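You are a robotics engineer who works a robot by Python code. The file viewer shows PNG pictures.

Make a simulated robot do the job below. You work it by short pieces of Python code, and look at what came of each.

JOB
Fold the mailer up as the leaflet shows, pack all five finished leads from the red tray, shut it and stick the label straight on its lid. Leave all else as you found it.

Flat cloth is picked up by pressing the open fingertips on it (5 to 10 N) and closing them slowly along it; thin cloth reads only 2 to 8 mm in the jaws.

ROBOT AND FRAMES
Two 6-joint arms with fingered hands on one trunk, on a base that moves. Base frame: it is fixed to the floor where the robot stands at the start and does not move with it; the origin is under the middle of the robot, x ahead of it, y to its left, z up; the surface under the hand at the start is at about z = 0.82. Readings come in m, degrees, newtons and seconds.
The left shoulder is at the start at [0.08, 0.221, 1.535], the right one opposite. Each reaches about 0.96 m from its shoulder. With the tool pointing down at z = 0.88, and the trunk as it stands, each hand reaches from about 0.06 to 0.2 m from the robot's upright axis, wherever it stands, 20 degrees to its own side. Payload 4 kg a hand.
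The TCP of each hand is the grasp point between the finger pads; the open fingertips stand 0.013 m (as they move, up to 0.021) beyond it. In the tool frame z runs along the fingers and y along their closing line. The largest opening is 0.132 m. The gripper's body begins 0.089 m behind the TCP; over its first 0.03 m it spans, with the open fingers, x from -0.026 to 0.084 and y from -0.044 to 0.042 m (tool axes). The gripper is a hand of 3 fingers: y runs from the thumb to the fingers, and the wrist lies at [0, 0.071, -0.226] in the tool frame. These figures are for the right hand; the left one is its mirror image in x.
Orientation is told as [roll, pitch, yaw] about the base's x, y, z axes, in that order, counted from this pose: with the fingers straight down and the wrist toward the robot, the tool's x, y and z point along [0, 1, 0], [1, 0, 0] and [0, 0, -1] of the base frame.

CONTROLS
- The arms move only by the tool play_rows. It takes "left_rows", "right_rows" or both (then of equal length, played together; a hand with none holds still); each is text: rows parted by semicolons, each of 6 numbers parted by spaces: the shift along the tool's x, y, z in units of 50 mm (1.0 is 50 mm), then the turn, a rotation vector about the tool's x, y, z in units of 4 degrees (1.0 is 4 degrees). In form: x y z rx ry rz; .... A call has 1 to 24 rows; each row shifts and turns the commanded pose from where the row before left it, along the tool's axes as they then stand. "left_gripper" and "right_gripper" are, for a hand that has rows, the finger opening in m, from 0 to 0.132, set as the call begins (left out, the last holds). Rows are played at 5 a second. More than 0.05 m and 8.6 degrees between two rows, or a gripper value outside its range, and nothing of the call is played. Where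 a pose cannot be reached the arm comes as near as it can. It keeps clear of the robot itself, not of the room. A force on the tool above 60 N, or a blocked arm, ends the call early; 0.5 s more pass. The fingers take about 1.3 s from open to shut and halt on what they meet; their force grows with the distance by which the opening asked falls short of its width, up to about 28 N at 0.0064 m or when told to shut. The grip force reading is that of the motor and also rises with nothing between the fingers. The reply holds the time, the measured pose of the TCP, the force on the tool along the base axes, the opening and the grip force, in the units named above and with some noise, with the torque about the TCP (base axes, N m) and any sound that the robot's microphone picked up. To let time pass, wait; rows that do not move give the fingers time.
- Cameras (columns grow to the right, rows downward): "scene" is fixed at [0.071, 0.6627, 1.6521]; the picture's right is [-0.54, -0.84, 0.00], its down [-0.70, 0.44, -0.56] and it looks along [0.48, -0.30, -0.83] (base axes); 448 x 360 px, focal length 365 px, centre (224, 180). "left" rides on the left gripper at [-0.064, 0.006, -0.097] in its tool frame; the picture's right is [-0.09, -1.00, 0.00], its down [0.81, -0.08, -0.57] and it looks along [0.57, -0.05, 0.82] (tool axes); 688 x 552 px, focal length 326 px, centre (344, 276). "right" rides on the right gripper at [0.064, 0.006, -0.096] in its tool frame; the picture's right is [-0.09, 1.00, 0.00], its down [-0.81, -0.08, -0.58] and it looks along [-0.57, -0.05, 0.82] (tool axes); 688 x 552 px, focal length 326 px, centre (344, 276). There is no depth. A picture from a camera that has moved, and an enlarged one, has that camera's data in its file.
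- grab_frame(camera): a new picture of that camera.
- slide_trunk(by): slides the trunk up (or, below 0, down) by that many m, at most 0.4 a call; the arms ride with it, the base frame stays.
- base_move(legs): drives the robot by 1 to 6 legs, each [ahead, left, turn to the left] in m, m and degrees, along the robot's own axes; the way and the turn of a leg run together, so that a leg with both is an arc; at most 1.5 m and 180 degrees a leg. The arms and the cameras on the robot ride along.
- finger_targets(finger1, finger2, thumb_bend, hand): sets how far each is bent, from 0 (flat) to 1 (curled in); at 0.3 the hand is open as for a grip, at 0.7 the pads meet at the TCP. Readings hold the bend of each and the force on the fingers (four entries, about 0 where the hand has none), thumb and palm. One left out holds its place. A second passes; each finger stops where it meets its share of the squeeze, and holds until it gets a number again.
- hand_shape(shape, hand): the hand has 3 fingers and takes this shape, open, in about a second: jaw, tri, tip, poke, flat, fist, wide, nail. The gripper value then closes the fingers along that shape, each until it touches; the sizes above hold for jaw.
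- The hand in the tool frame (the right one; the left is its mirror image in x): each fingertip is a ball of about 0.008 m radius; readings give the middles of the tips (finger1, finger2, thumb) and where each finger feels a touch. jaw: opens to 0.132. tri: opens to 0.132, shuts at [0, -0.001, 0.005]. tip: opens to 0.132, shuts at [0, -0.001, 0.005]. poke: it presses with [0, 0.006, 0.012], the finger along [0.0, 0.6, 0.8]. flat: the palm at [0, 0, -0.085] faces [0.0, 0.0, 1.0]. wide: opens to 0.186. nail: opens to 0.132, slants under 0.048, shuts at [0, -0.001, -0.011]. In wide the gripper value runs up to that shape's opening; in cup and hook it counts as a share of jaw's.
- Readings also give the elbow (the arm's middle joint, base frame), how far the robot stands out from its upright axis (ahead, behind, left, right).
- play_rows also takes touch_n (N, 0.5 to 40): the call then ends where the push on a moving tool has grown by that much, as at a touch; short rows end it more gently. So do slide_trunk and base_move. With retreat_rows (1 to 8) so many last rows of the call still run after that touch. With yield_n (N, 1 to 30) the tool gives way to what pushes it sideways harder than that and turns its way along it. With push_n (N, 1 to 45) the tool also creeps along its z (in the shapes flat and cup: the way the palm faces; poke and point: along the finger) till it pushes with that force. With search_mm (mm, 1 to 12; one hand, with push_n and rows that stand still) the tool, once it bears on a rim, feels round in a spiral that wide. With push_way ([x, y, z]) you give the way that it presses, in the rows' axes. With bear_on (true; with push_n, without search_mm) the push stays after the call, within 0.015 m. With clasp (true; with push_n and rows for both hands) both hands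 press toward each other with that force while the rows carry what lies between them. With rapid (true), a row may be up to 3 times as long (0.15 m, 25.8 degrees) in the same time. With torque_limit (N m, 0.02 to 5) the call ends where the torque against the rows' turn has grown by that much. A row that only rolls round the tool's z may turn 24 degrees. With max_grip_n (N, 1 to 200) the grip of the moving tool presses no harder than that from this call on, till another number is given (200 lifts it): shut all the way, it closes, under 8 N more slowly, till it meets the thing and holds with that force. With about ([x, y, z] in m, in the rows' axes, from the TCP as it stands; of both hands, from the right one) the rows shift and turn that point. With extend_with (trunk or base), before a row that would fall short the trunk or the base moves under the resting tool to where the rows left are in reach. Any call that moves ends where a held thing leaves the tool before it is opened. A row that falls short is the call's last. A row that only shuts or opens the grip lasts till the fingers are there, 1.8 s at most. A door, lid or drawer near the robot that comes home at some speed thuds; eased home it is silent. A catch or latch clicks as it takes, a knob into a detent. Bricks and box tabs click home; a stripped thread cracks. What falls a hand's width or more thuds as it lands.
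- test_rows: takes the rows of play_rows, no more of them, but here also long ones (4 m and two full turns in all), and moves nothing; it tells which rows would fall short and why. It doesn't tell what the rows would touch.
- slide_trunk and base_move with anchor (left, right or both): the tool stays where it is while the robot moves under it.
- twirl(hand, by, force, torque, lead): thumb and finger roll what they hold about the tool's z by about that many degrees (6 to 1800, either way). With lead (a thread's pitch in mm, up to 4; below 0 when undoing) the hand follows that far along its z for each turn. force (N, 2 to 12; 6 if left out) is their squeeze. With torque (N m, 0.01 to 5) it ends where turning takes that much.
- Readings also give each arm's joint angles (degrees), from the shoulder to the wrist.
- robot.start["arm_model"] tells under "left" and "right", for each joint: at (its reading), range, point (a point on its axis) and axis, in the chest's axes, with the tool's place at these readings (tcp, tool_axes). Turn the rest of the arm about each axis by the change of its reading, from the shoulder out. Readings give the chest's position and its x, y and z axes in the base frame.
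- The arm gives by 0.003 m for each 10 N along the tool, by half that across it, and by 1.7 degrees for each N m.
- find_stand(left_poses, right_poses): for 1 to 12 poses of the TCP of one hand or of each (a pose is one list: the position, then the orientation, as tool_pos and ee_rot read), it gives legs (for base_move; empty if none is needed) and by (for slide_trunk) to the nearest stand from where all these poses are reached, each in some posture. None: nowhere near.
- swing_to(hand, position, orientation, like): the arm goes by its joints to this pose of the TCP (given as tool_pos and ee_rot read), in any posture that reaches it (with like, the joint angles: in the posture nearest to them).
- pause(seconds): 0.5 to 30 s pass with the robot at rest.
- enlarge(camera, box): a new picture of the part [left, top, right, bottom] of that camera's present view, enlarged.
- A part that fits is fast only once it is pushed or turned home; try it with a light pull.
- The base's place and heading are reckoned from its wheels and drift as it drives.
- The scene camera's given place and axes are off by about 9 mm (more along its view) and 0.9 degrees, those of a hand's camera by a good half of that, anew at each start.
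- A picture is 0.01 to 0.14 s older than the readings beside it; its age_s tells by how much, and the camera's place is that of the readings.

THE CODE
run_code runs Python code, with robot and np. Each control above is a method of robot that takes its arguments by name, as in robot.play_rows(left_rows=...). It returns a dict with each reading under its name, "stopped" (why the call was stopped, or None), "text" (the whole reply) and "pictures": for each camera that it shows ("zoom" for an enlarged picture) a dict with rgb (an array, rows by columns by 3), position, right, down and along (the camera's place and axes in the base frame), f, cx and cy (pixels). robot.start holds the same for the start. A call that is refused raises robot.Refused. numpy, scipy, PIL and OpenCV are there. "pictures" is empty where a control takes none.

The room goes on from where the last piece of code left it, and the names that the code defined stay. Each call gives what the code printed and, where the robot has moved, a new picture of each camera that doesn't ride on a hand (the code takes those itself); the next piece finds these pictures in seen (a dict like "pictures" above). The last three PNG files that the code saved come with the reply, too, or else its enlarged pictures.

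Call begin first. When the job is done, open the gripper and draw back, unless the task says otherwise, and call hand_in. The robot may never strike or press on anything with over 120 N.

Request:
begin()

```text
The code runs in /workdir/runs/start0.
t: 0.0
left_tool_pos: [0.5999, 0.2212, 0.9177]
left_ee_rot: [0.0, 0.2, 0.0]
left_ft_force: [0.3, 0.2, -0.5]
left_moment: [0.0, 0.0, 0.02]
left_finger_gap: 0.1318
left_gripper_force: 0.0
left_shape: jaw
left_bend: [0.3, 0.3, 0.3]
left_finger forces: [0.0, 0.0, 0.0, 0.0, 0.0, 0.1]
left_fingertips: [[-0.0117, 0.0738, 0.0048], [0.0121, 0.0743, 0.0045], [-0.0006, -0.0748, 0.0041]]
left_joint angles: [0.0, 38.9, 0.0, 36.8, 0.0, -115.6, 0.0]
left_elbow: [0.3455, 0.2208, 1.2655]
right_tool_pos: [0.5663, -0.046, 0.9177]
right_ee_rot: [0.1, 0.0, -0.1]
right_ft_force: [1.1, 0.0, -0.4]
right_moment: [0.02, 0.02, -0.02]
right_finger_gap: 0.1318
right_gripper_force: 0.0
right_shape: jaw
right_bend: [0.3, 0.3, 0.3]
right_finger forces: [0.0, 0.0, 0.0, 0.0, 0.0, 0.0]
right_fingertips: [[0.0116, 0.0745, 0.005], [-0.0115, 0.0742, 0.0046], [-0.0003, -0.0755, 0.0035]]
right_joint angles: [-17.5, 36.4, 0.0, 41.4, 12.4, -115.8, 19.0]
right_elbow: [0.3203, -0.1449, 1.2562]
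trunk travel left (down, up): [-0.787, 0.053]
robot x, y, heading: [0.001, -0.0007, -0.1]
stands out: [0.726, 0.29, 0.293, 0.31]
chest position: [0.0056, 0.0012, 1.5335]
chest axes: [[1.0, 0.0, -0.0035], [0.0, 1.0, -0.0005], [0.0035, 0.0005, 1.0]]
at 0 s; pictures: scene
```

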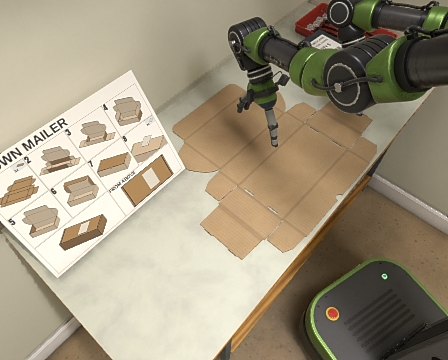

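```python
from PIL import Image
import json
print({k:v for k,v in robot.start.items() if k not in('pictures','text')})
def sv(p,name):
    Image.fromarray(np.asarray(p['rgb']).astype(np.uint8)).save(name)
r=robot.enlarge(camera='scene',box=[0,60,200,285]); print(r['text']); sv(r['pictures']['zoom'],'a.png')
r=robot.grab_frame(camera='left'); sv(r['pictures']['left'],'b.png'); print({k:v for k,v in r['pictures']['left'].items() if k!='rgb'})
r=robot.grab_frame(camera='right'); sv(r['pictures']['right'],'c.png'); print({k:v for k,v in r['pictures']['right'].items() if k!='rgb'})
```

```text
{'stopped': None, 't': 0.0, 'left_tool_pos': [0.5999, 0.2212, 0.9177], 'left_ee_rot': [0.0, 0.2, 0.0], 'left_ft_force': [0.3, 0.2, -0.5], 'left_moment': [0.0, 0.0, 0.02], 'left_finger_gap': 0.1318, 'left_gripper_force': 0.0, 'left_shape': 'jaw', 'left_bend': [0.3, 0.3, 0.3], 'left_finger forces': [0.0, 0.0, 0.0, 0.0, 0.0, 0.1], 'left_fingertips': [[-0.0117, 0.0738, 0.0048], [0.0121, 0.0743, 0.0045], [-0.0006, -0.0748, 0.0041]], 'left_joint angles': [0.0, 38.9, 0.0, 36.8, 0.0, -115.6, 0.0], 'left_elbow': [0.3455, 0.2208, 1.2655], 'right_tool_pos': [0.5663, -0.046, 0.9177], 'right_ee_rot': [0.1, 0.0, -0.1], 'right_ft_force': [1.1, 0.0, -0.4], 'right_moment': [0.02, 0.02, -0.02], 'right_finger_gap': 0.1318, 'right_gripper_force': 0.0, 'right_shape': 'jaw', 'right_bend': [0.3, 0.3, 0.3], 'right_finger forces': [0.0, 0.0, 0.0, 0.0, 0.0, 0.0], 'right_fingertips': [[0.0116, 0.0745, 0.005], [-0.0115, 0.0742, 0.0046], [-0.0003, -0.0755, 0.0035]], 'right_joint angles': [-17.5, 36.4, 0.0, 41.4, 12.4, -115.8, 19.0], 'right_elbow': [0.3203, -0.1449, 1.2562], 'trunk travel left (down, up)': [-0.787, 0.053], 'robot x, y, heading': [0.001, -0.0007, -0.1], 'stands out': [0.726, 0.29, 0.293, 0.31], 'chest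 position': [0.0056, 0.0012, 1.5335], 'chest axes': [[1.0, 0.0, -0.0035], [0.0, 1.0, -0.0005], [0.0035, 0.0005, 1.0]], 'arm_model': {'left': {'at': [0.0, 38.94, 0.0, 36.76, -0.01, -115.57, -0.01], 'range': [[-107.0, 107.0], [-66.0, 124.0], [0.0, 0.0], [2.0, 147.0], [-164.0, 164.0], [-115.0, 115.0], [-172.0, 172.0]], 'point': [[0.0743, 0.22, 0.1041], [0.0747, 0.2201, 0.0005], [0.1457, 0.2201, -0.0868], [0.3408, 0.2202, -0.2664], [0.4377, 0.2202, -0.3299], [0.6632, 0.2202, -0.3866], [0.6186, 0.2203, -0.4404]], 'axis': [[-0.0035, -0.0005, 1.0], [0.0, -1.0, -0.0005], [0.0, 0.0, 0.0], [0.0, -1.0, -0.0005], [-0.9698, -0.0001, 0.2437], [-0.0001, -1.0, -0.0007], [0.6384, -0.0006, 0.7697]], 'slides': [False, False, False, False, False, False, False], 'tcp': [0.5938, 0.2204, -0.6126], 'tool_axes': [[0.0003, 1.0, 0.0005], [1.0, -0.0003, 0.0057], [0.0057, 0.0005, -1.0]]}, 'right': {'at': [-17.5, 36.36, 0.0, 41.41, 12.36, -115.78, 19.05], 'range': [[-107.0, 107.0], [-66.0, 124.0], [0.0, 0.0], [2.0, 147.0], [-164.0, 164.0], [-115.0, 115.0], [-172.0, 172.0]], 'point': [[0.0743, -0.2216, 0.1039], [0.0747, -0.2216, 0.0003], [0.1386, -0.2015, -0.0901], [0.3168, -0.1454, -0.2783], [0.4114, -0.1156, -0.3382], [0.6283, -0.0472, -0.3867], [0.5836, -0.0472, -0.4406]], 'axis': [[0.0035, 0.0005, -1.0], [0.3007, -0.9537, 0.0006], [0.0, 0.0, 0.0], [0.3007, -0.9537, 0.0006], [0.9328, 0.294, -0.2084], [0.2513, -0.9451, -0.2087], [-0.6383, 0.0003, -0.7698]], 'slides': [False, False, False, False, False, False, False], 'tcp': [0.5589, -0.0471, -0.6127], 'tool_axes': [[-0.0001, 1.0, 0.0004], [1.0, 0.0001, 0.0058], [0.0058, 0.0004, -1.0]]}}}
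1.60 times; it has an f, cx and cy of its own
{'position': array([0.6061, 0.157 , 1.0149]), 'right': array([-0.9959, -0.0906,  0.    ]), 'down': array([-0.0741,  0.8147,  0.5751]), 'along': array([-0.0521,  0.5728, -0.8181]), 'f': 326.1, 'cx': 344.0, 'cy': 276.0, 'age_s': 0.043}
{'position': array([0.5727, 0.0192, 1.0149]), 'right': array([ 0.9956, -0.0931, -0.0039]), 'down': array([-0.0739, -0.8139,  0.5762]), 'along': array([-0.0568, -0.5734, -0.8173]), 'f': 326.1, 'cx': 344.0, 'cy': 276.0, 'age_s': 0.042}
at 0 s; pictures: a.png, b.png, c.png
```

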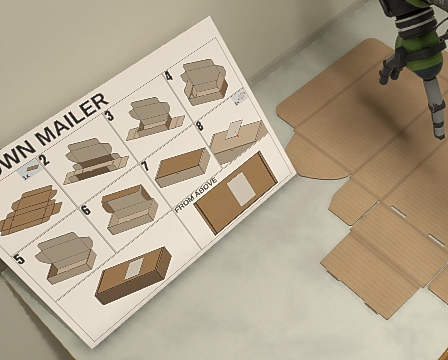

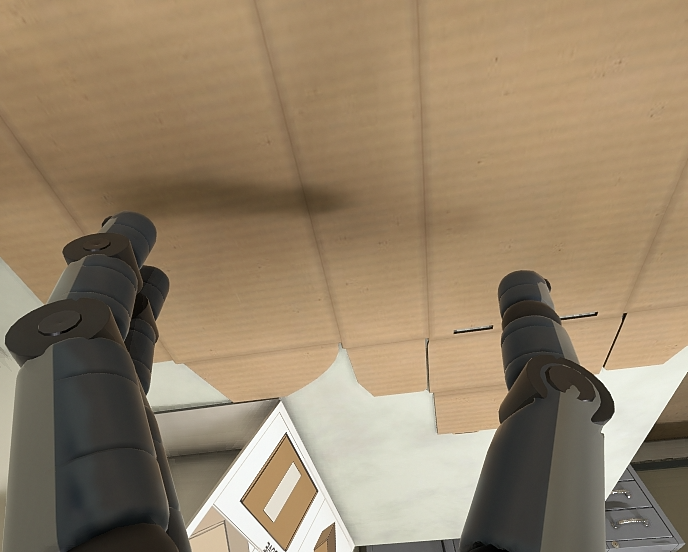

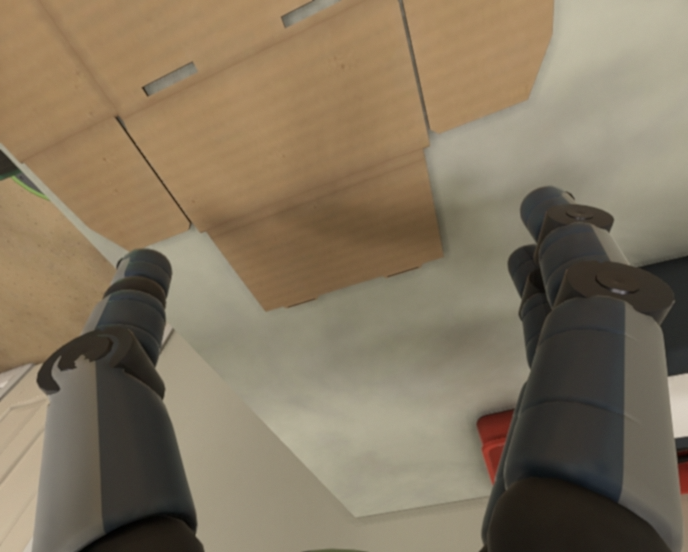

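```python
def zoom(cam,box,name,scale=2):
    r=robot.enlarge(camera=cam,box=box); p=r['pictures']['zoom']
    im=Image.fromarray(np.asarray(p['rgb']).astype(np.uint8)); 
    if scale!=1: im=im.resize((im.width*scale,im.height*scale),Image.LANCZOS)
    im.save(name); return p
zoom('scene',[0,130,90,220],'a.png');zoom('scene',[70,80,170,170],'b.png');zoom('scene',[0,180,110,270],'c.png')
```

```text
at 0 s; pictures: a.png, b.png, c.png
```

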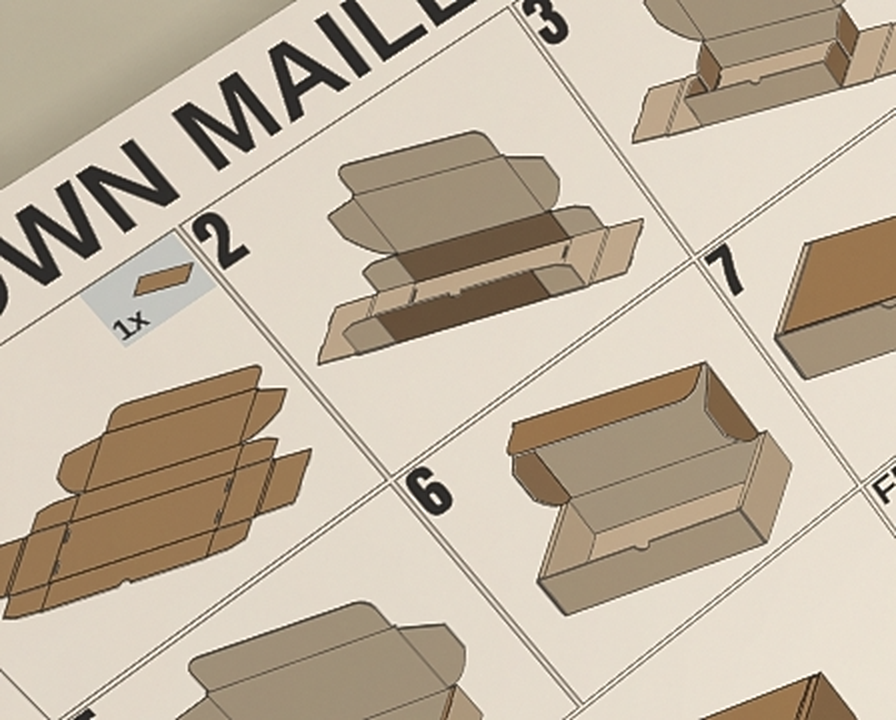

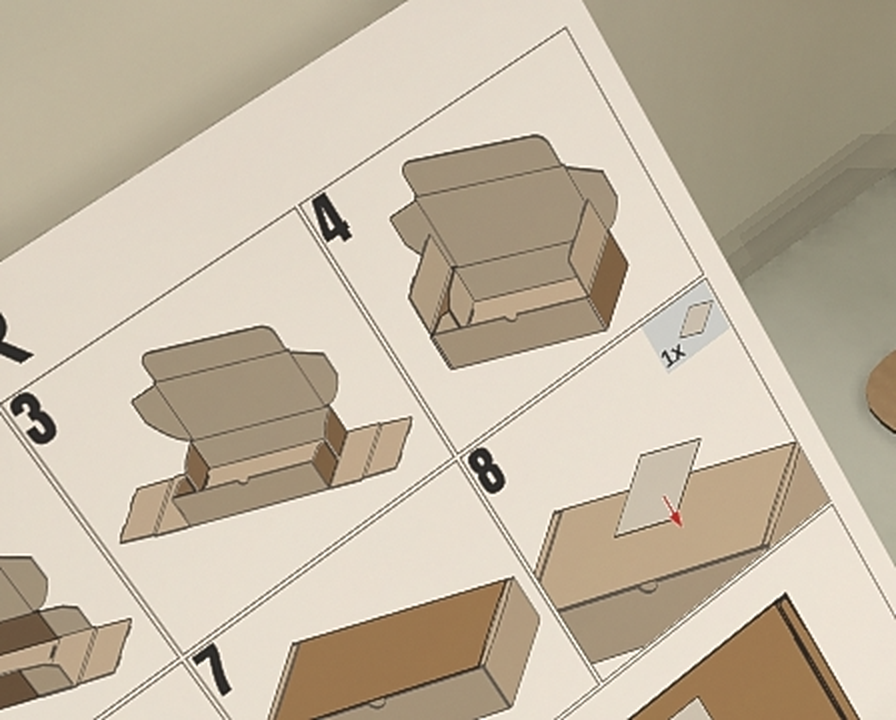

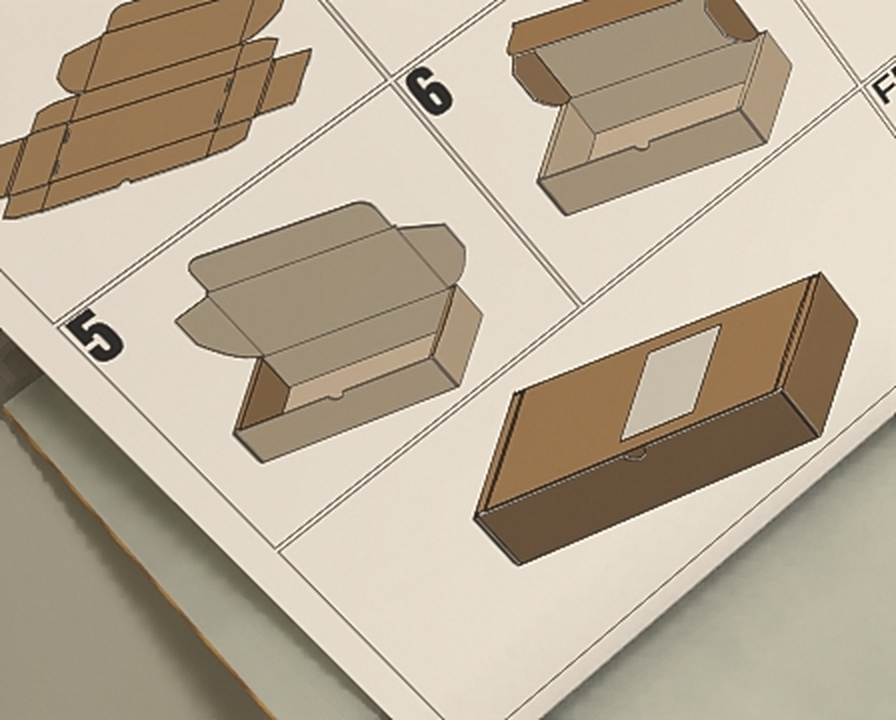

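```python
zoom('scene',[90,120,190,210],'a.png');zoom('scene',[270,0,400,80],'b.png');zoom('scene',[160,70,390,270],'c.png')
```

```text
at 0 s; pictures: a.png, b.png, c.png
```

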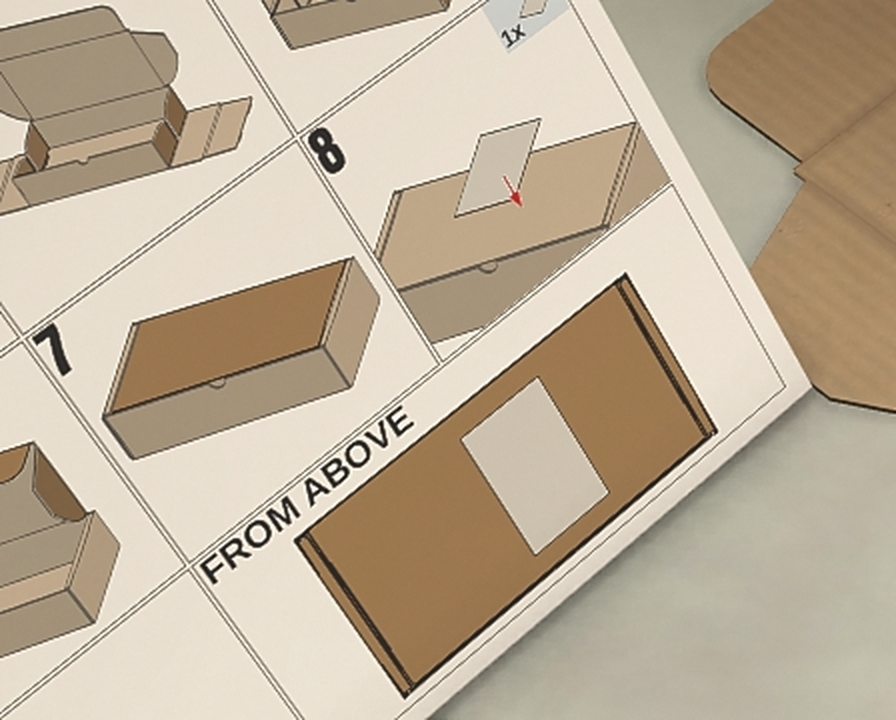

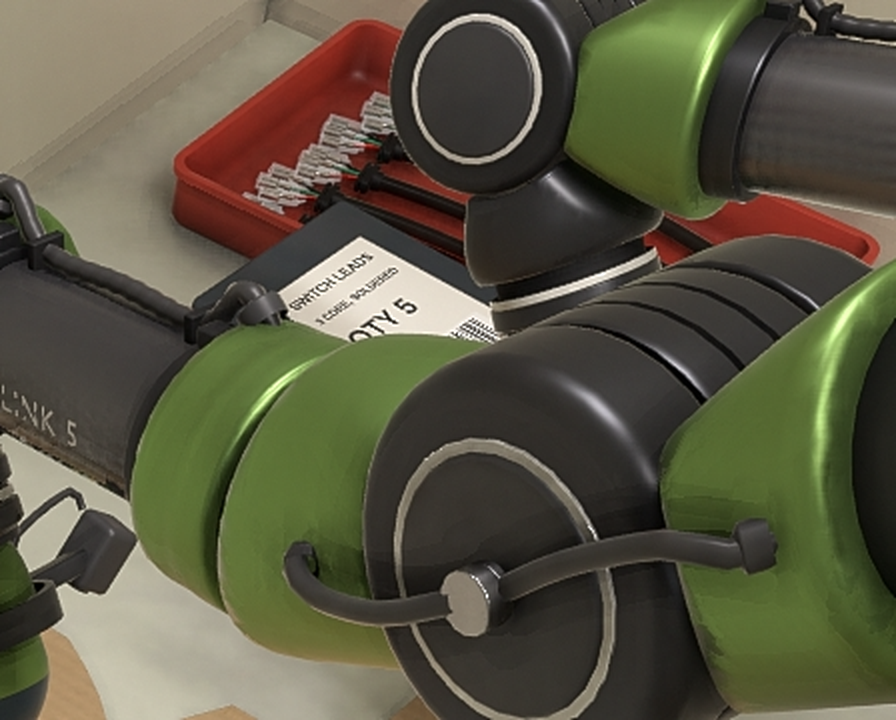

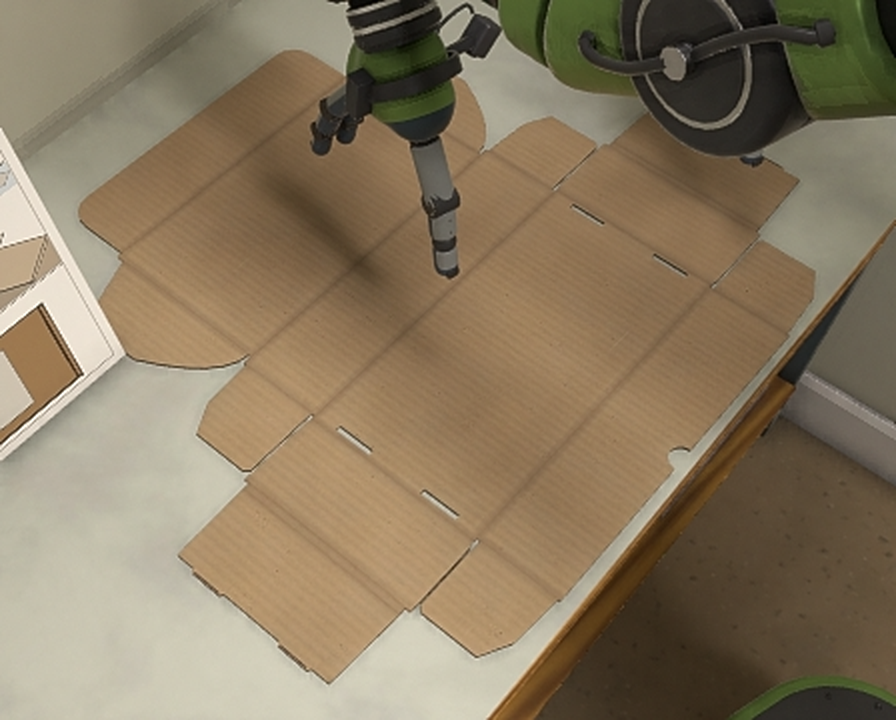

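```python
import time, cv2
from scipy.spatial.transform import Rotation as Rot
from scipy.optimize import least_squares
np.set_printoptions(precision=4,suppress=True,linewidth=160)
R0=np.array([[0,1,0],[1,0,0],[0,0,-1.]]).T
def e2R(e): return Rot.from_euler('xyz',e,degrees=True).as_matrix()@R0
def R2e(R): return Rot.from_matrix(R@R0.T).as_euler('xyz',degrees=True)
S=dict(robot.start)
def upd(r):
    for k,v in r.items():
        if k not in('pictures','text'): S[k]=v
    return r
def pose(h): return np.array(S[h+'_tool_pos']),e2R(S[h+'_ee_rot'])
AM=robot.start['arm_model']
def chest():
    return np.array(S['chest position']),np.array(S['chest axes']).T
def fk(h,q,ch=None,allp=False):
    m=AM[h]; R=np.eye(3); t=np.zeros(3); pts=[]
    for i in range(7):
        a=np.array(m['axis'][i]); p=np.array(m['point'][i])
        pts.append(R@p+t)
        if np.linalg.norm(a)<.5: continue
        Ri=Rot.from_rotvec(a/np.linalg.norm(a)*np.radians(q[i]-m['at'][i])).as_matrix()
        t=t+R@(p-Ri@p); R=R@Ri
    P=R@np.array(m['tcp'])+t; RR=R@np.array(m['tool_axes']).T
    cp,cR=ch if ch is not None else chest()
    if allp: return cp+cR@P,cR@RR,[cp+cR@p for p in pts]
    return cp+cR@P,cR@RR
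for h in('left','right'): print(fk(h,S[h+'_joint angles']),pose(h))
def ray(p,u,v):
    d=np.array(p['along'])+np.array(p['right'])*(u-p['cx'])/p['f']+np.array(p['down'])*(v-p['cy'])/p['f']
    return np.array(p['position']),d/np.linalg.norm(d)
def hit(p,u,v,z=0.82):
    o,d=ray(p,u,v); return o+d*(z-o[2])/d[2]
def proj(p,X):
    X=np.asarray(X,float)-np.array(p['position']); z=X@np.array(p['along'])
    return np.stack([p['cx']+p['f']*(X@np.array(p['right']))/z,p['cy']+p['f']*(X@np.array(p['down']))/z],-1)
def ortho(p,xr,yr,z,res=0.001):
    # image: up=+x, left=+y
    xs=np.arange(xr[1],xr[0],-res); ys=np.arange(yr[1],yr[0],-res)
    X,Y=np.meshgrid(xs,ys,indexing='ij'); P=np.stack([X,Y,np.full_like(X,z)],-1)
    uv=proj(p,P).astype(np.float32)
    im=cv2.remap(np.asarray(p['rgb']).astype(np.uint8),uv[...,0]-.5,uv[...,1]-.5,cv2.INTER_CUBIC)
    im[((P-np.array(p['position']))@np.array(p['along']))<=0]=0
    return im
def grid(im,xr,yr,res,step=0.05):
    im=im.copy()
    for x in np.arange(np.ceil(xr[0]/step)*step,xr[1],step):
        r=int(round((xr[1]-x)/res)); cv2.line(im,(0,r),(12,r),(255,0,0),1); cv2.putText(im,'%.2f'%x,(14,r+4),0,.4,(255,0,0),1)
        for y in np.arange(np.ceil(yr[0]/step)*step,yr[1],step):
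            c=int(round((yr[1]-y)/res)); cv2.drawMarker(im,(c,r),(0,0,255),0,5,1)
    for y in np.arange(np.ceil(yr[0]/step)*step,yr[1],step):
        c=int(round((yr[1]-y)/res)); cv2.putText(im,'%.2f'%y,(c-14,12),0,.4,(255,0,0),1)
    return im
p=robot.start['pictures']['scene']; print({k:v for k,v in p.items() if k!='rgb'})
xr=(0.2,1.0);yr=(-0.6,0.85)
Image.fromarray(grid(ortho(p,xr,yr,0.82,0.0012),xr,yr,0.0012,0.1)).save('a.png')
```

```text
(array([0.597 , 0.2213, 0.9186]), array([[ 0.0001,  1.    ,  0.0017],
       [ 1.    , -0.0001, -0.0001],
       [-0.0001,  0.0017, -1.    ]])) (array([0.5999, 0.2212, 0.9177]), array([[ 0.    ,  1.    , -0.0035],
       [ 1.    ,  0.    ,  0.    ],
       [ 0.    , -0.0035, -1.    ]]))
(array([ 0.5626, -0.0459,  0.9192]), array([[-0.0007,  1.    ,  0.0023],
       [ 1.    ,  0.0007,  0.0012],
       [ 0.0012,  0.0023, -1.    ]])) (array([ 0.5663, -0.046 ,  0.9177]), array([[ 0.0017,  1.    ,  0.    ],
       [ 1.    , -0.0017,  0.0017],
       [ 0.0017,  0.    , -1.    ]]))
{'position': array([0.071 , 0.6627, 1.6521]), 'right': array([-0.5363, -0.8441,  0.    ]), 'down': array([-0.6965,  0.4425, -0.5648]), 'along': array([ 0.4767, -0.3029, -0.8252]), 'f': 365.3, 'cx': 224.0, 'cy': 180.0, 'age_s': 0.041}
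at 0 s; pictures: a.png
```

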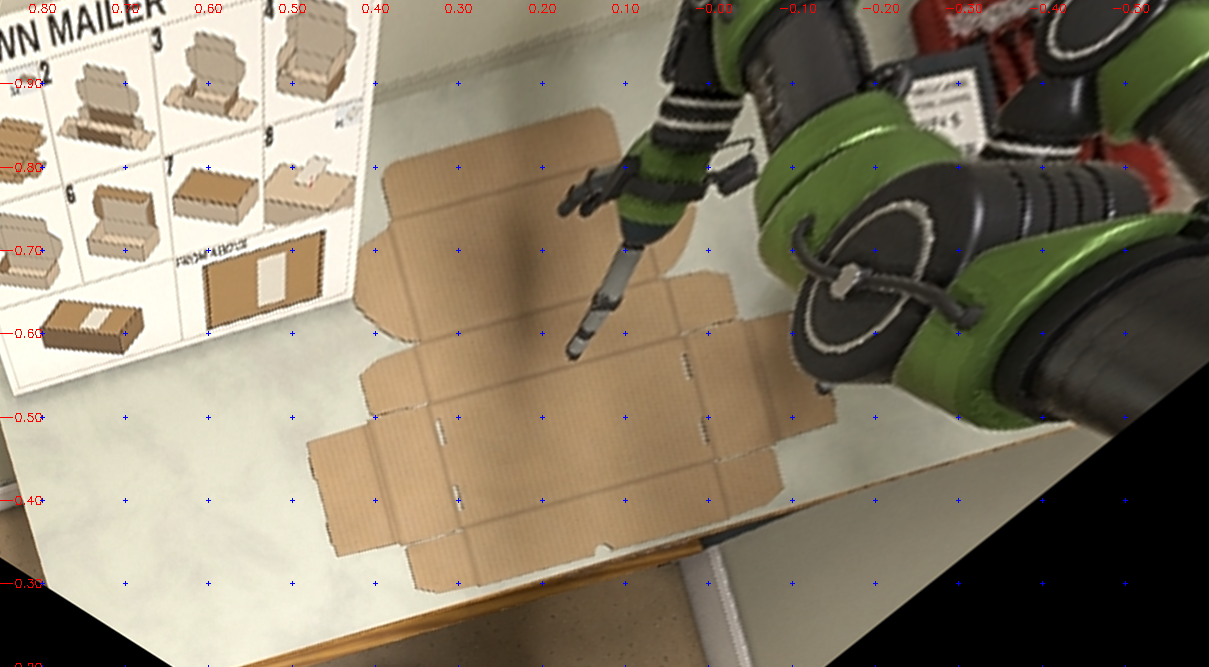

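```python
CMD={h:pose(h) for h in('left','right')}
def sync(h=None):
    for k in ([h] if h else ['left','right']): CMD[k]=pose(k)
def rv(v): return Rot.from_rotvec(np.radians(np.asarray(v,float))).as_matrix()
def ang(Ra,Rb): return np.degrees(np.linalg.norm(Rot.from_matrix(Ra.T@Rb).as_rotvec()))
def interp(a,b,n):
    w=Rot.from_matrix(a[1].T@b[1]).as_rotvec()
    return [(a[0]+(b[0]-a[0])*k/n,a[1]@Rot.from_rotvec(w*k/n).as_matrix()) for k in range(1,n+1)]
def nsteps(a,b,ds,da): return max(1,int(np.ceil(max(np.linalg.norm(b[0]-a[0])/ds,ang(a[1],b[1])/da)-1e-6)))
def dens(a,wps,ds=0.03,da=7):
    out=[]
    for b in wps:
        b=(np.array(b[0],float),b[1]); out+=interp(a,b,nsteps(a,b,ds,da)); a=b
    return out
def torows(a,path):
    rows=[]
    for b in path:
        d=a[1].T@(b[0]-a[0])/0.05; w=np.degrees(Rot.from_matrix(a[1].T@b[1]).as_rotvec())/4
        rows.append(' '.join('%.5f'%x for x in list(d)+list(w))); a=b
    return '; '.join(rows)
def st(hs=('left','right')):
    for h in hs:
        print(' ',h,'pos',S[h+'_tool_pos'],'rot',S[h+'_ee_rot'],'F',S[h+'_ft_force'],'gap',S[h+'_finger_gap'],'gf',S[h+'_gripper_force'],'q',S[h+'_joint angles'])
def extra(r):
    keys=set(r.keys())
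    for l in r['text'].split('\n'):
        k=l.split(':')[0]
        if k not in robot.start and l.strip(): print('  >>',l[:400])
def play(L=None,R=None,lg=None,rg=None,quiet=False,**kw):
    # L,R: dense lists of poses
    n=max(len(L or []),len(R or []))
    if L: L=list(L)+[L[-1]]*(n-len(L))
    if R: R=list(R)+[R[-1]]*(n-len(R))
    for i in range(0,n,24):
        a=dict(kw)
        if L: a['left_rows']=torows(CMD['left'],L[i:i+24])
        if R: a['right_rows']=torows(CMD['right'],R[i:i+24])
        if L and lg is not None and i==0: a['left_gripper']=lg
        if R and rg is not None and i==0: a['right_gripper']=rg
        r=upd(robot.play_rows(**a))
        if not quiet: extra(r)
        if r['stopped']:
            if not quiet: print('  STOPPED',r['stopped'])
            if L: sync('left')
            if R: sync('right')
            return r
        if L: CMD['left']=L[i:i+24][-1]
        if R: CMD['right']=R[i:i+24][-1]
    return r
def mv(h,P=None,R=None,g=None,ds=0.03,da=7,d=None,**kw):
    a=CMD[h]; P=a[0] if P is None else np.array(P,float); R=a[1] if R is None else R
    if d is not None: P=P+np.array(d,float)
    path=dens(a,[(P,R)],ds,da)
    return play(L=path,lg=g,**kw) if h=='left' else play(R=path,rg=g,**kw)
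def grab(c,name=None):
    p=robot.grab_frame(camera=c)['pictures'][c]
    if name: sv(p,name)
    return p
# analytic-ish IK
def ik(h,P,R,ch=None):
    m=AM[h]; cp,cR=ch if ch is not None else chest()
    Pc=cR.T@(np.array(P)-cp); Rc=cR.T@R
    pt=np.array(m['point']); ax=np.array(m['axis']); T=np.array(m['tool_axes']).T
    wl=T.T@(pt[5]-np.array(m['tcp'])); W=Pc+Rc@wl
    sh=pt[1]; az0=np.arctan2(*(pt[5]-sh)[[1,0]]); az=np.arctan2(*(W-sh)[[1,0]])
    def pl(p,az): return np.array([(p-sh)[0]*np.cos(az)+(p-sh)[1]*np.sin(az),(p-sh)[2]])
    e0=pl(pt[3],az0); w0=pl(pt[5],az0); w=pl(W,az)
    l1=np.linalg.norm(e0); l2=np.linalg.norm(w0-e0); D=np.linalg.norm(w)
    c=(D*D-l1*l1-l2*l2)/(2*l1*l2)
    if abs(c)>1: return []
    b=np.arccos(c); a1=np.arctan2(w[1],w[0])-np.arctan2(l2*np.sin(b),l1+l2*np.cos(b))
    a10=np.arctan2(e0[1],e0[0]); b0=np.arctan2(*(w0-e0)[::-1])-a10
    q=np.array(m['at'],float); q[0]+=np.degrees(az-az0)*np.sign(ax[0][2]); q[1]+=np.degrees(a1-a10); q[3]+=np.degrees(b-b0)
    Ra=np.eye(3)
    for i in(0,1,3): Ra=Ra@rv(ax[i]/np.linalg.norm(ax[i])*(q[i]-m['at'][i]))
    u=[ax[i]/np.linalg.norm(ax[i]) for i in(4,5,6)]
    # zero config of wrist
    Z=rv(-u[0]*m['at'][4])@rv(-u[1]*m['at'][5])@rv(-u[2]*m['at'][6])
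    x=u[0]; y=rv(-u[0]*m['at'][4])@u[1]; y=y-x*(x@y); y/=np.linalg.norm(y)
    s7=np.sign(x@(rv(-u[0]*m['at'][4])@rv(-u[1]*m['at'][5])@u[2]))
    B=np.stack([x,y,np.cross(x,y)],1)
    M=B.T@(Ra.T@Rc@T.T@Z.T)@B
    e=Rot.from_matrix(M).as_euler('XYX',degrees=True)
    out=[]
    for ee in(e,np.array([e[0]+180,-e[1],e[2]+180])):
        qq=q.copy(); qq[4]=(ee[0]+180)%360-180; qq[5]=ee[1]; qq[6]=(s7*ee[2]+180)%360-180
        out.append(qq)
    return out
def margin(h,q):
    rg=np.array(AM[h]['range']); mm=np.minimum(q-rg[:,0],rg[:,1]-q); mm[2]=999; return mm.min()
for h in('left','right'):
    for q in ik(h,*pose(h)): print(h,q,margin(h,q),fk(h,q)[0],R2e(fk(h,q)[1]))
r=upd(robot.slide_trunk(by=0.05)); print(r['text']); sync()
```

```text
left [  -0.0069   40.5663    0.       33.5144 -179.9953  114.2767 -179.9866] -15.995310019675856 [0.5999 0.2211 0.9178] [0.0018 0.2059 0.0003]
left [  -0.0069   40.5663    0.       33.5144    0.0047 -114.2767    0.0134] 0.7233057347870471 [0.5999 0.2212 0.9177] [ 0.0007  0.2    -0.0024]
right [ -17.3365   37.7793    0.       38.6365 -167.6862  114.5689 -161.3459] -3.6862276950502064 [ 0.5663 -0.046   0.9178] [ 0.0942  0.0029 -0.0983]
right [ -17.3365   37.7793    0.       38.6365   12.3138 -114.5689   18.6541] 0.43109464314542834 [ 0.5663 -0.046   0.9177] [ 0.099   0.0003 -0.096 ]
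t: 1.4
left_tool_pos: [0.601, 0.2211, 0.9678]
left_ee_rot: [-0.1, 0.3, 0.0]
left_ft_force: [0.4, -1.3, -0.3]
left_moment: [0.02, 0.03, -0.02]
left_finger_gap: 0.1318
left_gripper_force: 0.1
left_shape: jaw
left_bend: [0.3, 0.3, 0.3]
left_finger forces: [0.0, 0.0, 0.0, 0.0, 0.1, 0.0]
left_fingertips: [[-0.0117, 0.0738, 0.0048], [0.0121, 0.0743, 0.0045], [-0.0006, -0.0748, 0.0041]]
left_joint angles: [0.0, 39.0, 0.0, 36.6, 0.0, -115.6, 0.0]
left_elbow: [0.3433, 0.2238, 1.3171]
right_tool_pos: [0.5653, -0.0461, 0.9667]
right_ee_rot: [0.0, 0.1, -0.1]
right_ft_force: [-0.4, -0.6, 0.3]
right_moment: [-0.01, -0.02, 0.0]
right_finger_gap: 0.1318
right_gripper_force: 0.1
right_shape: jaw
right_bend: [0.3, 0.3, 0.3]
right_finger forces: [0.1, 0.0, 0.0, 0.1, 0.0, 0.0]
right_fingertips: [[0.0116, 0.0745, 0.005], [-0.0115, 0.0742, 0.0046], [-0.0003, -0.0755, 0.0035]]
right_joint angles: [-17.5, 36.4, 0.0, 41.3, 12.4, -115.8, 19.1]
right_elbow: [0.3165, -0.1482, 1.304]
trunk travel left (down, up): [-0.837, 0.003]
robot x, y, heading: [0.001, -0.0007, -0.1]
stands out: [0.727, 0.29, 0.293, 0.31]
chest position: [0.0061, 0.0004, 1.5846]
chest axes: [[1.0, 0.0, -0.0038], [0.0, 1.0, -0.0005], [0.0038, 0.0005, 1.0]]
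at 1 s; pictures: scene
```

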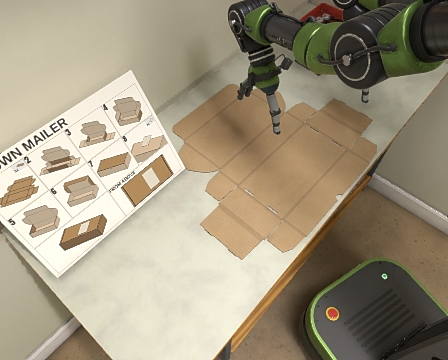

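```python
def best(h,P,R,ch=None):
    s=ik(h,P,R,ch)
    if not s: return None,-99
    s=[q for q in s if q[5]<0]+[q for q in s if q[5]>=0]
    return s[0],margin(h,s[0])
for h,P in(('left',[0.45,0.3,0.88]),('left',[0.45,0.3,1.1]),('right',[0.5,0,0.88]),('right',[0.5,0,1.1]),('right',[0.6,-0.25,1.1])):
    print(h,P)
    for yaw in range(-180,180,30):
        s=ik(h,P,e2R([0,0,yaw])); print('  ',yaw,[(np.round(q).astype(int).tolist(),round(margin(h,q))) for q in s])
```

```text
left [0.45, 0.3, 0.88]
   -180 [([15, -9, 0, 88, -165, 41, -23], -1), ([15, -9, 0, 88, 15, -41, 157], 15)]
   -150 [([8, -8, 0, 87, 159, 43, 32], 5), ([8, -8, 0, 87, -21, -43, -148], 24)]
   -120 [([3, -5, 0, 84, 142, 61, 71], 22), ([3, -5, 0, 84, -38, -61, -109], 54)]
   -90 [([1, 1, 0, 78, 139, 80, 96], 25), ([1, 1, 0, 78, -41, -80, -84], 35)]
   -60 [([3, 6, 0, 71, 145, 97, 119], 18), ([3, 6, 0, 71, -35, -97, -61], 18)]
   -30 [([6, 11, 0, 65, 157, 109, 143], 6), ([6, 11, 0, 65, -23, -109, -37], 6)]
   0 [([10, 14, 0, 61, 173, 115, 169], -9), ([10, 14, 0, 61, -7, -115, -11], 0)]
   30 [([15, 13, 0, 62, -169, 114, -164], -5), ([15, 13, 0, 62, 11, -114, 16], 1)]
   60 [([19, 10, 0, 66, -154, 107, -138], 8), ([19, 10, 0, 66, 26, -107, 42], 8)]
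   90 [([22, 5, 0, 73, -143, 94, -115], 21), ([22, 5, 0, 73, 37, -94, 65], 21)]
   120 [([23, -1, 0, 79, -139, 77, -92], 25), ([23, -1, 0, 79, 41, -77, 88], 38)]
   150 [([20, -6, 0, 85, -144, 57, -65], 20), ([20, -6, 0, 85, 36, -57, 115], 57)]
left [0.45, 0.3, 1.1]
   -180 [([15, -8, 0, 124, -170, 77, -14], -6), ([15, -8, 0, 124, 10, -77, 166], 6)]
   -150 [([8, -8, 0, 124, 166, 79, 20], -2), ([8, -8, 0, 124, -14, -79, -160], 12)]
   -120 [([3, -4, 0, 120, 147, 91, 49], 17), ([3, -4, 0, 120, -33, -91, -131], 24)]
   -90 [([1, 1, 0, 115, 137, 109, 72], 6), ([1, 1, 0, 115, -43, -109, -108], 6)]
   -60 [([3, 6, 0, 109, 135, 126, 94], -11), ([3, 6, 0, 109, -45, -126, -86], -11)]
   -30 [([6, 10, 0, 103, 143, 142, 120], -27), ([6, 10, 0, 103, -37, -142, -60], -27)]
   0 [([10, 12, 0, 101, 166, 152, 160], -37), ([10, 12, 0, 101, -14, -152, -20], -37)]
   30 [([15, 12, 0, 101, -160, 151, -151], -36), ([15, 12, 0, 101, 20, -151, 29], -36)]
   60 [([19, 10, 0, 104, -140, 139, -114], -24), ([19, 10, 0, 104, 40, -139, 66], -24)]
   90 [([22, 5, 0, 110, -135, 123, -89], -8), ([22, 5, 0, 110, 45, -123, 91], -8)]
   120 [([23, 0, 0, 116, -139, 105, -68], 10), ([23, 0, 0, 116, 41, -105, 112], 10)]
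   150 [([20, -5, 0, 121, -150, 88, -44], 14), ([20, -5, 0, 121, 30, -88, 136], 26)]
right [0.5, 0, 0.88]
   -180 [([-32, 8, 0, 70, 151, 46, 47], 13), ([-32, 8, 0, 70, -29, -46, -133], 39)]
   -150 [([-27, 6, 0, 72, -177, 38, -4], -13), ([-27, 6, 0, 72, 3, -38, 176], -4)]
   -120 [([-23, 8, 0, 69, -148, 48, -53], 16), ([-23, 8, 0, 69, 32, -48, 127], 45)]
   -90 [([-20, 13, 0, 62, -139, 66, -85], 25), ([-20, 13, 0, 62, 41, -66, 95], 49)]
   -60 [([-19, 21, 0, 51, -140, 83, -110], 24), ([-19, 21, 0, 51, 40, -83, 70], 32)]
   -30 [([-21, 29, 0, 37, -150, 94, -134], 14), ([-21, 29, 0, 37, 30, -94, 46], 21)]
   0 [([-24, 40, 0, 18, -165, 95, -160], -1), ([-24, 40, 0, 18, 15, -95, 20], 16)]
   30 []
   60 [([-32, 38, 0, 22, 162, 96, 156], 2), ([-32, 38, 0, 22, -18, -96, -24], 19)]
   90 [([-35, 28, 0, 40, 148, 93, 131], 16), ([-35, 28, 0, 40, -32, -93, -49], 22)]
   120 [([-36, 20, 0, 53, 140, 81, 106], 24), ([-36, 20, 0, 53, -40, -81, -74], 34)]
   150 [([-36, 13, 0, 63, 139, 63, 80], 25), ([-36, 13, 0, 63, -41, -63, -100], 52)]
right [0.5, 0, 1.1]
   -180 [([-32, 7, 0, 107, 160, 80, 30], 4), ([-32, 7, 0, 107, -20, -80, -150], 22)]
   -150 [([-27, 6, 0, 109, -178, 75, -2], -14), ([-27, 6, 0, 109, 2, -75, 178], -6)]
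   -120 [([-23, 8, 0, 107, -157, 82, -34], 7), ([-23, 8, 0, 107, 23, -82, 146], 26)]
   -90 [([-20, 12, 0, 101, -143, 96, -60], 19), ([-20, 12, 0, 101, 37, -96, 120], 19)]
   -60 [([-19, 18, 0, 93, -137, 113, -84], 2), ([-19, 18, 0, 93, 43, -113, 96], 2)]
   -30 [([-21, 23, 0, 86, -140, 129, -109], -14), ([-21, 23, 0, 86, 40, -129, 71], -14)]
   0 [([-24, 26, 0, 80, -155, 141, -141], -26), ([-24, 26, 0, 80, 25, -141, 39], -26)]
   30 [([-28, 27, 0, 79, 178, 146, 177], -31), ([-28, 27, 0, 79, -2, -146, -3], -31)]
   60 [([-32, 26, 0, 81, 152, 140, 136], -25), ([-32, 26, 0, 81, -28, -140, -44], -25)]
   90 [([-35, 22, 0, 87, 139, 126, 105], -11), ([-35, 22, 0, 87, -41, -126, -75], -11)]
   120 [([-36, 17, 0, 95, 137, 110, 80], 5), ([-36, 17, 0, 95, -43, -110, -100], 5)]
   150 [([-36, 11, 0, 102, 144, 93, 57], 20), ([-36, 11, 0, 102, -36, -93, -123], 22)]
right [0.6, -0.25, 1.1]
   -180 [([4, 13, 0, 100, -178, 73, -3], -14), ([4, 13, 0, 100, 2, -73, 177], -5)]
   -150 [([8, 15, 0, 98, -156, 80, -35], 8), ([8, 15, 0, 98, 24, -80, 145], 27)]
   -120 [([10, 19, 0, 91, -143, 94, -62], 21), ([10, 19, 0, 91, 37, -94, 118], 21)]
   -90 [([11, 25, 0, 83, -138, 110, -87], 5), ([11, 25, 0, 83, 42, -110, 93], 5)]
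   -60 [([9, 30, 0, 74, -142, 125, -113], -10), ([9, 30, 0, 74, 38, -125, 67], -10)]
   -30 [([6, 34, 0, 67, -158, 137, -145], -22), ([6, 34, 0, 67, 22, -137, 35], -22)]
   0 [([3, 35, 0, 65, 177, 140, 176], -25), ([3, 35, 0, 65, -3, -140, -4], -25)]
   30 [([-1, 33, 0, 68, 154, 135, 137], -20), ([-1, 33, 0, 68, -26, -135, -43], -20)]
   60 [([-3, 29, 0, 76, 140, 122, 107], -7), ([-3, 29, 0, 76, -40, -122, -73], -7)]
   90 [([-5, 23, 0, 85, 138, 107, 82], 8), ([-5, 23, 0, 85, -42, -107, -98], 8)]
   120 [([-4, 18, 0, 93, 145, 90, 57], 19), ([-4, 18, 0, 93, -35, -90, -123], 25)]
   150 [([-1, 14, 0, 98, 160, 77, 29], 4), ([-1, 14, 0, 98, -20, -77, -151], 21)]
at 1 s; pictures: none, as the robot has not moved
```

```python
def chk(h,path,pr=True):
    ms=[best(h,*p) for p in path]; m=min(x[1] for x in ms)
    if pr: print(h,'min margin',round(m,1),'end q',None if ms[-1][0] is None else np.round(ms[-1][0]))
    return m
TH=15.0
def Rb(e): return rv([0,0,TH])@e2R(e)
RL=rv([0,0,15])@rv([0,-35,0])@e2R([0,0,90]); RR=rv([0,-35,0])@e2R([0,0,-90])
L=dens(CMD['left'],[([0.58,0.24,1.02],rv([0,-25,0])@e2R([0,0,20])),([0.55,0.28,1.12],RL)])
R=dens(CMD['right'],[([0.56,-0.07,1.02],rv([0,-25,0])@e2R([0,0,-20])),([0.6,-0.15,1.12],RR)])
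chk('left',L);chk('right',R)
r=play(L,R); st()
pl=grab('left','a.png');pr=grab('right','b.png')
```

```text
left min margin -4.1 end q [ 16.  -4.   0. 117.  41. -81.  81.]
right min margin -1.6 end q [ -0.   3.   0. 109.  41. -80.  82.]
  >> left hand out of reach, approached as far as the arm can: row 1 (row 1: joint 5 at its end (1 is at the shoulder); short by 0.012 m and 6.0 degrees)
  >> right hand out of reach, approached as far as the arm can: row 1 (row 1: joint 5 at its end (1 is at the shoulder); short by 0.012 m and 6.0 degrees)
  >> left joints allow a turn about the tool's z of: [170.0, -170.0]
  >> right joints allow a turn about the tool's z of: [150.0, 0.0]
  left pos [0.6, 0.222, 0.9681] rot [0.1, -0.5, 0.6] F [0.7, 0.2, 0.4] gap 0.1318 gf 0.0 q [0.1, 38.1, 0.0, 38.4, 0.2, -115.9, 0.4]
  right pos [0.5657, -0.047, 0.9663] rot [0.0, 0.1, -0.1] F [-0.2, -0.8, 0.0] gap 0.1318 gf 0.0 q [-17.5, 36.6, 0.0, 40.9, 12.3, -115.6, 19.0]
at 2 s; pictures: scene, a.png, b.png
```

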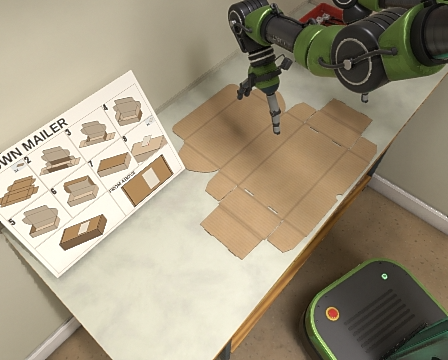

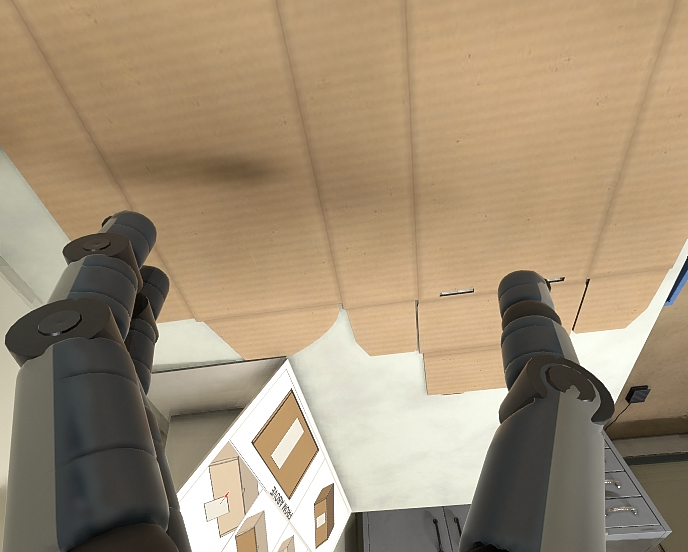

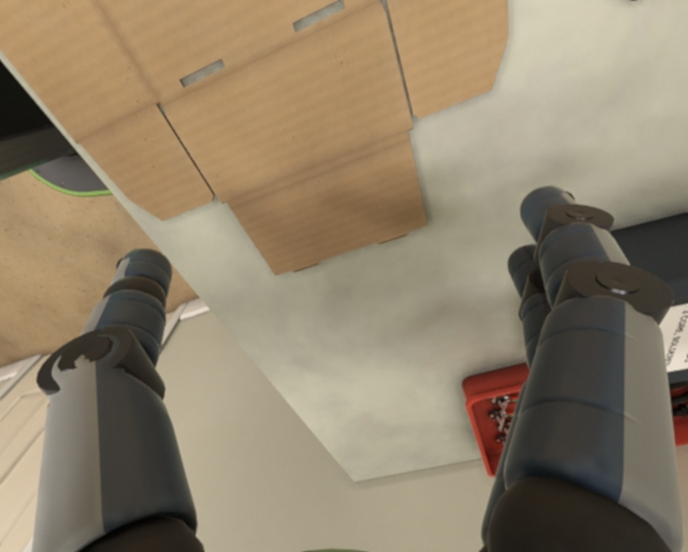

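```python
sync()
print(r['stopped'])
L=dens(CMD['left'],[([0.63,0.23,0.965],rv([0,-20,0])@e2R([0,0,5])),([0.62,0.24,1.0],rv([0,-35,0])@e2R([0,0,45])),([0.55,0.28,1.12],RL)])
R=dens(CMD['right'],[([0.60,-0.05,0.965],rv([0,-20,0])@e2R([0,0,-5])),([0.60,-0.07,1.0],rv([0,-35,0])@e2R([0,0,-45])),([0.6,-0.15,1.12],RR)])
print([round(best('left',*p)[1]) for p in L]);print([round(best('right',*p)[1]) for p in R])
r=play(L,R); st()
pl=grab('left','a.png');pr=grab('right','b.png')
```

```text
None
[2, 5, 10, 10, 11, 12, 14, 16, 18, 21, 21, 22, 23, 24, 26, 28, 29, 32, 30]
[3, 6, 11, 13, 14, 17, 20, 23, 26, 30, 30, 30, 31, 32, 33, 34, 35]
  >> left joints allow a turn about the tool's z of: [50.0, -70.0]
  >> right joints allow a turn about the tool's z of: [70.0, -60.0]
  left pos [0.5486, 0.2798, 1.1207] rot [-34.8, 0.3, 105.0] F [0.6, -0.4, -0.1] gap 0.1318 gf 0.0 q [16.3, -4.8, 0.0, 117.8, 41.5, -81.6, 81.4]
  right pos [0.5967, -0.1511, 1.1215] rot [35.3, 0.1, -90.3] F [0.5, -0.7, -0.4] gap 0.1318 gf 0.1 q [0.0, 2.3, 0.0, 110.0, 40.7, -79.8, 81.7]
at 7 s; pictures: scene, a.png, b.png
```

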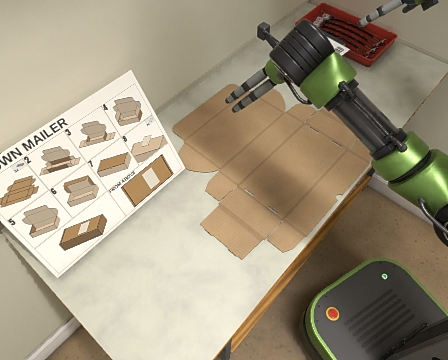

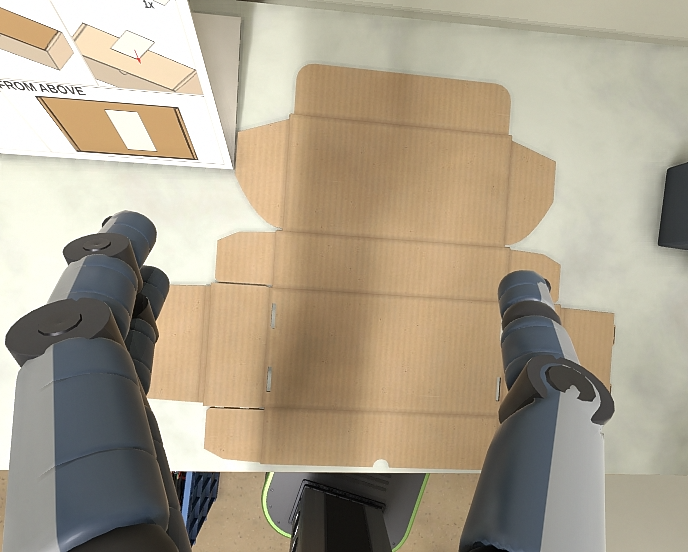

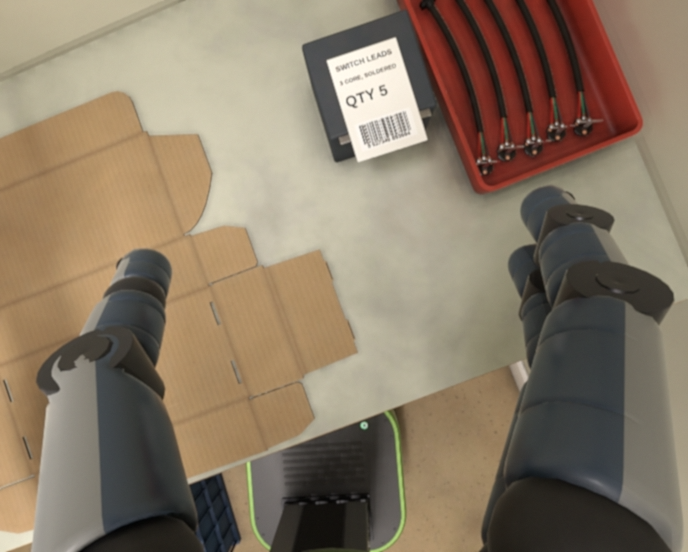

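```python
_old_play=play
def play(L=None,R=None,lg=None,rg=None,quiet=False,**kw):
    n=max(len(L or []),len(R or []))
    if L: L=list(L)+[L[-1]]*(n-len(L))
    if R: R=list(R)+[R[-1]]*(n-len(R))
    for i in range(0,n,24):
        a=dict(kw)
        if L: a['left_rows']=torows(CMD['left'],L[i:i+24])
        if R: a['right_rows']=torows(CMD['right'],R[i:i+24])
        if L and lg is not None and i==0: a['left_gripper']=lg
        if R and rg is not None and i==0: a['right_gripper']=rg
        r=upd(robot.play_rows(**a))
        if not quiet: extra(r)
        r['short']=('out of reach' in r['text']) or ('short by' in r['text'])
        if r['stopped'] or r['short']:
            print('  STOPPED',r['stopped'],r['short'])
            if L: sync('left')
            if R: sync('right')
            return r
        if L: CMD['left']=L[i:i+24][-1]
        if R: CMD['right']=R[i:i+24][-1]
    return r
def extra(r):
    for l in r['text'].split('\n'):
        k=l.split(':')[0]
        if k not in robot.start and l.strip() and 'joints allow a turn' not in l: print('  >>',l[:400])
zoom('right',[280,0,660,220],'a.png',1.5 if False else 2)
zoom('scene',[290,0,400,80],'b.png')
xr=(0.2,1.0);yr=(-0.6,0.65)
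Image.fromarray(grid(ortho(pl,xr,yr,0.82,0.001),xr,yr,0.001,0.1)).save('c.png')
```

```text
at 7 s; pictures: a.png, b.png, c.png
```

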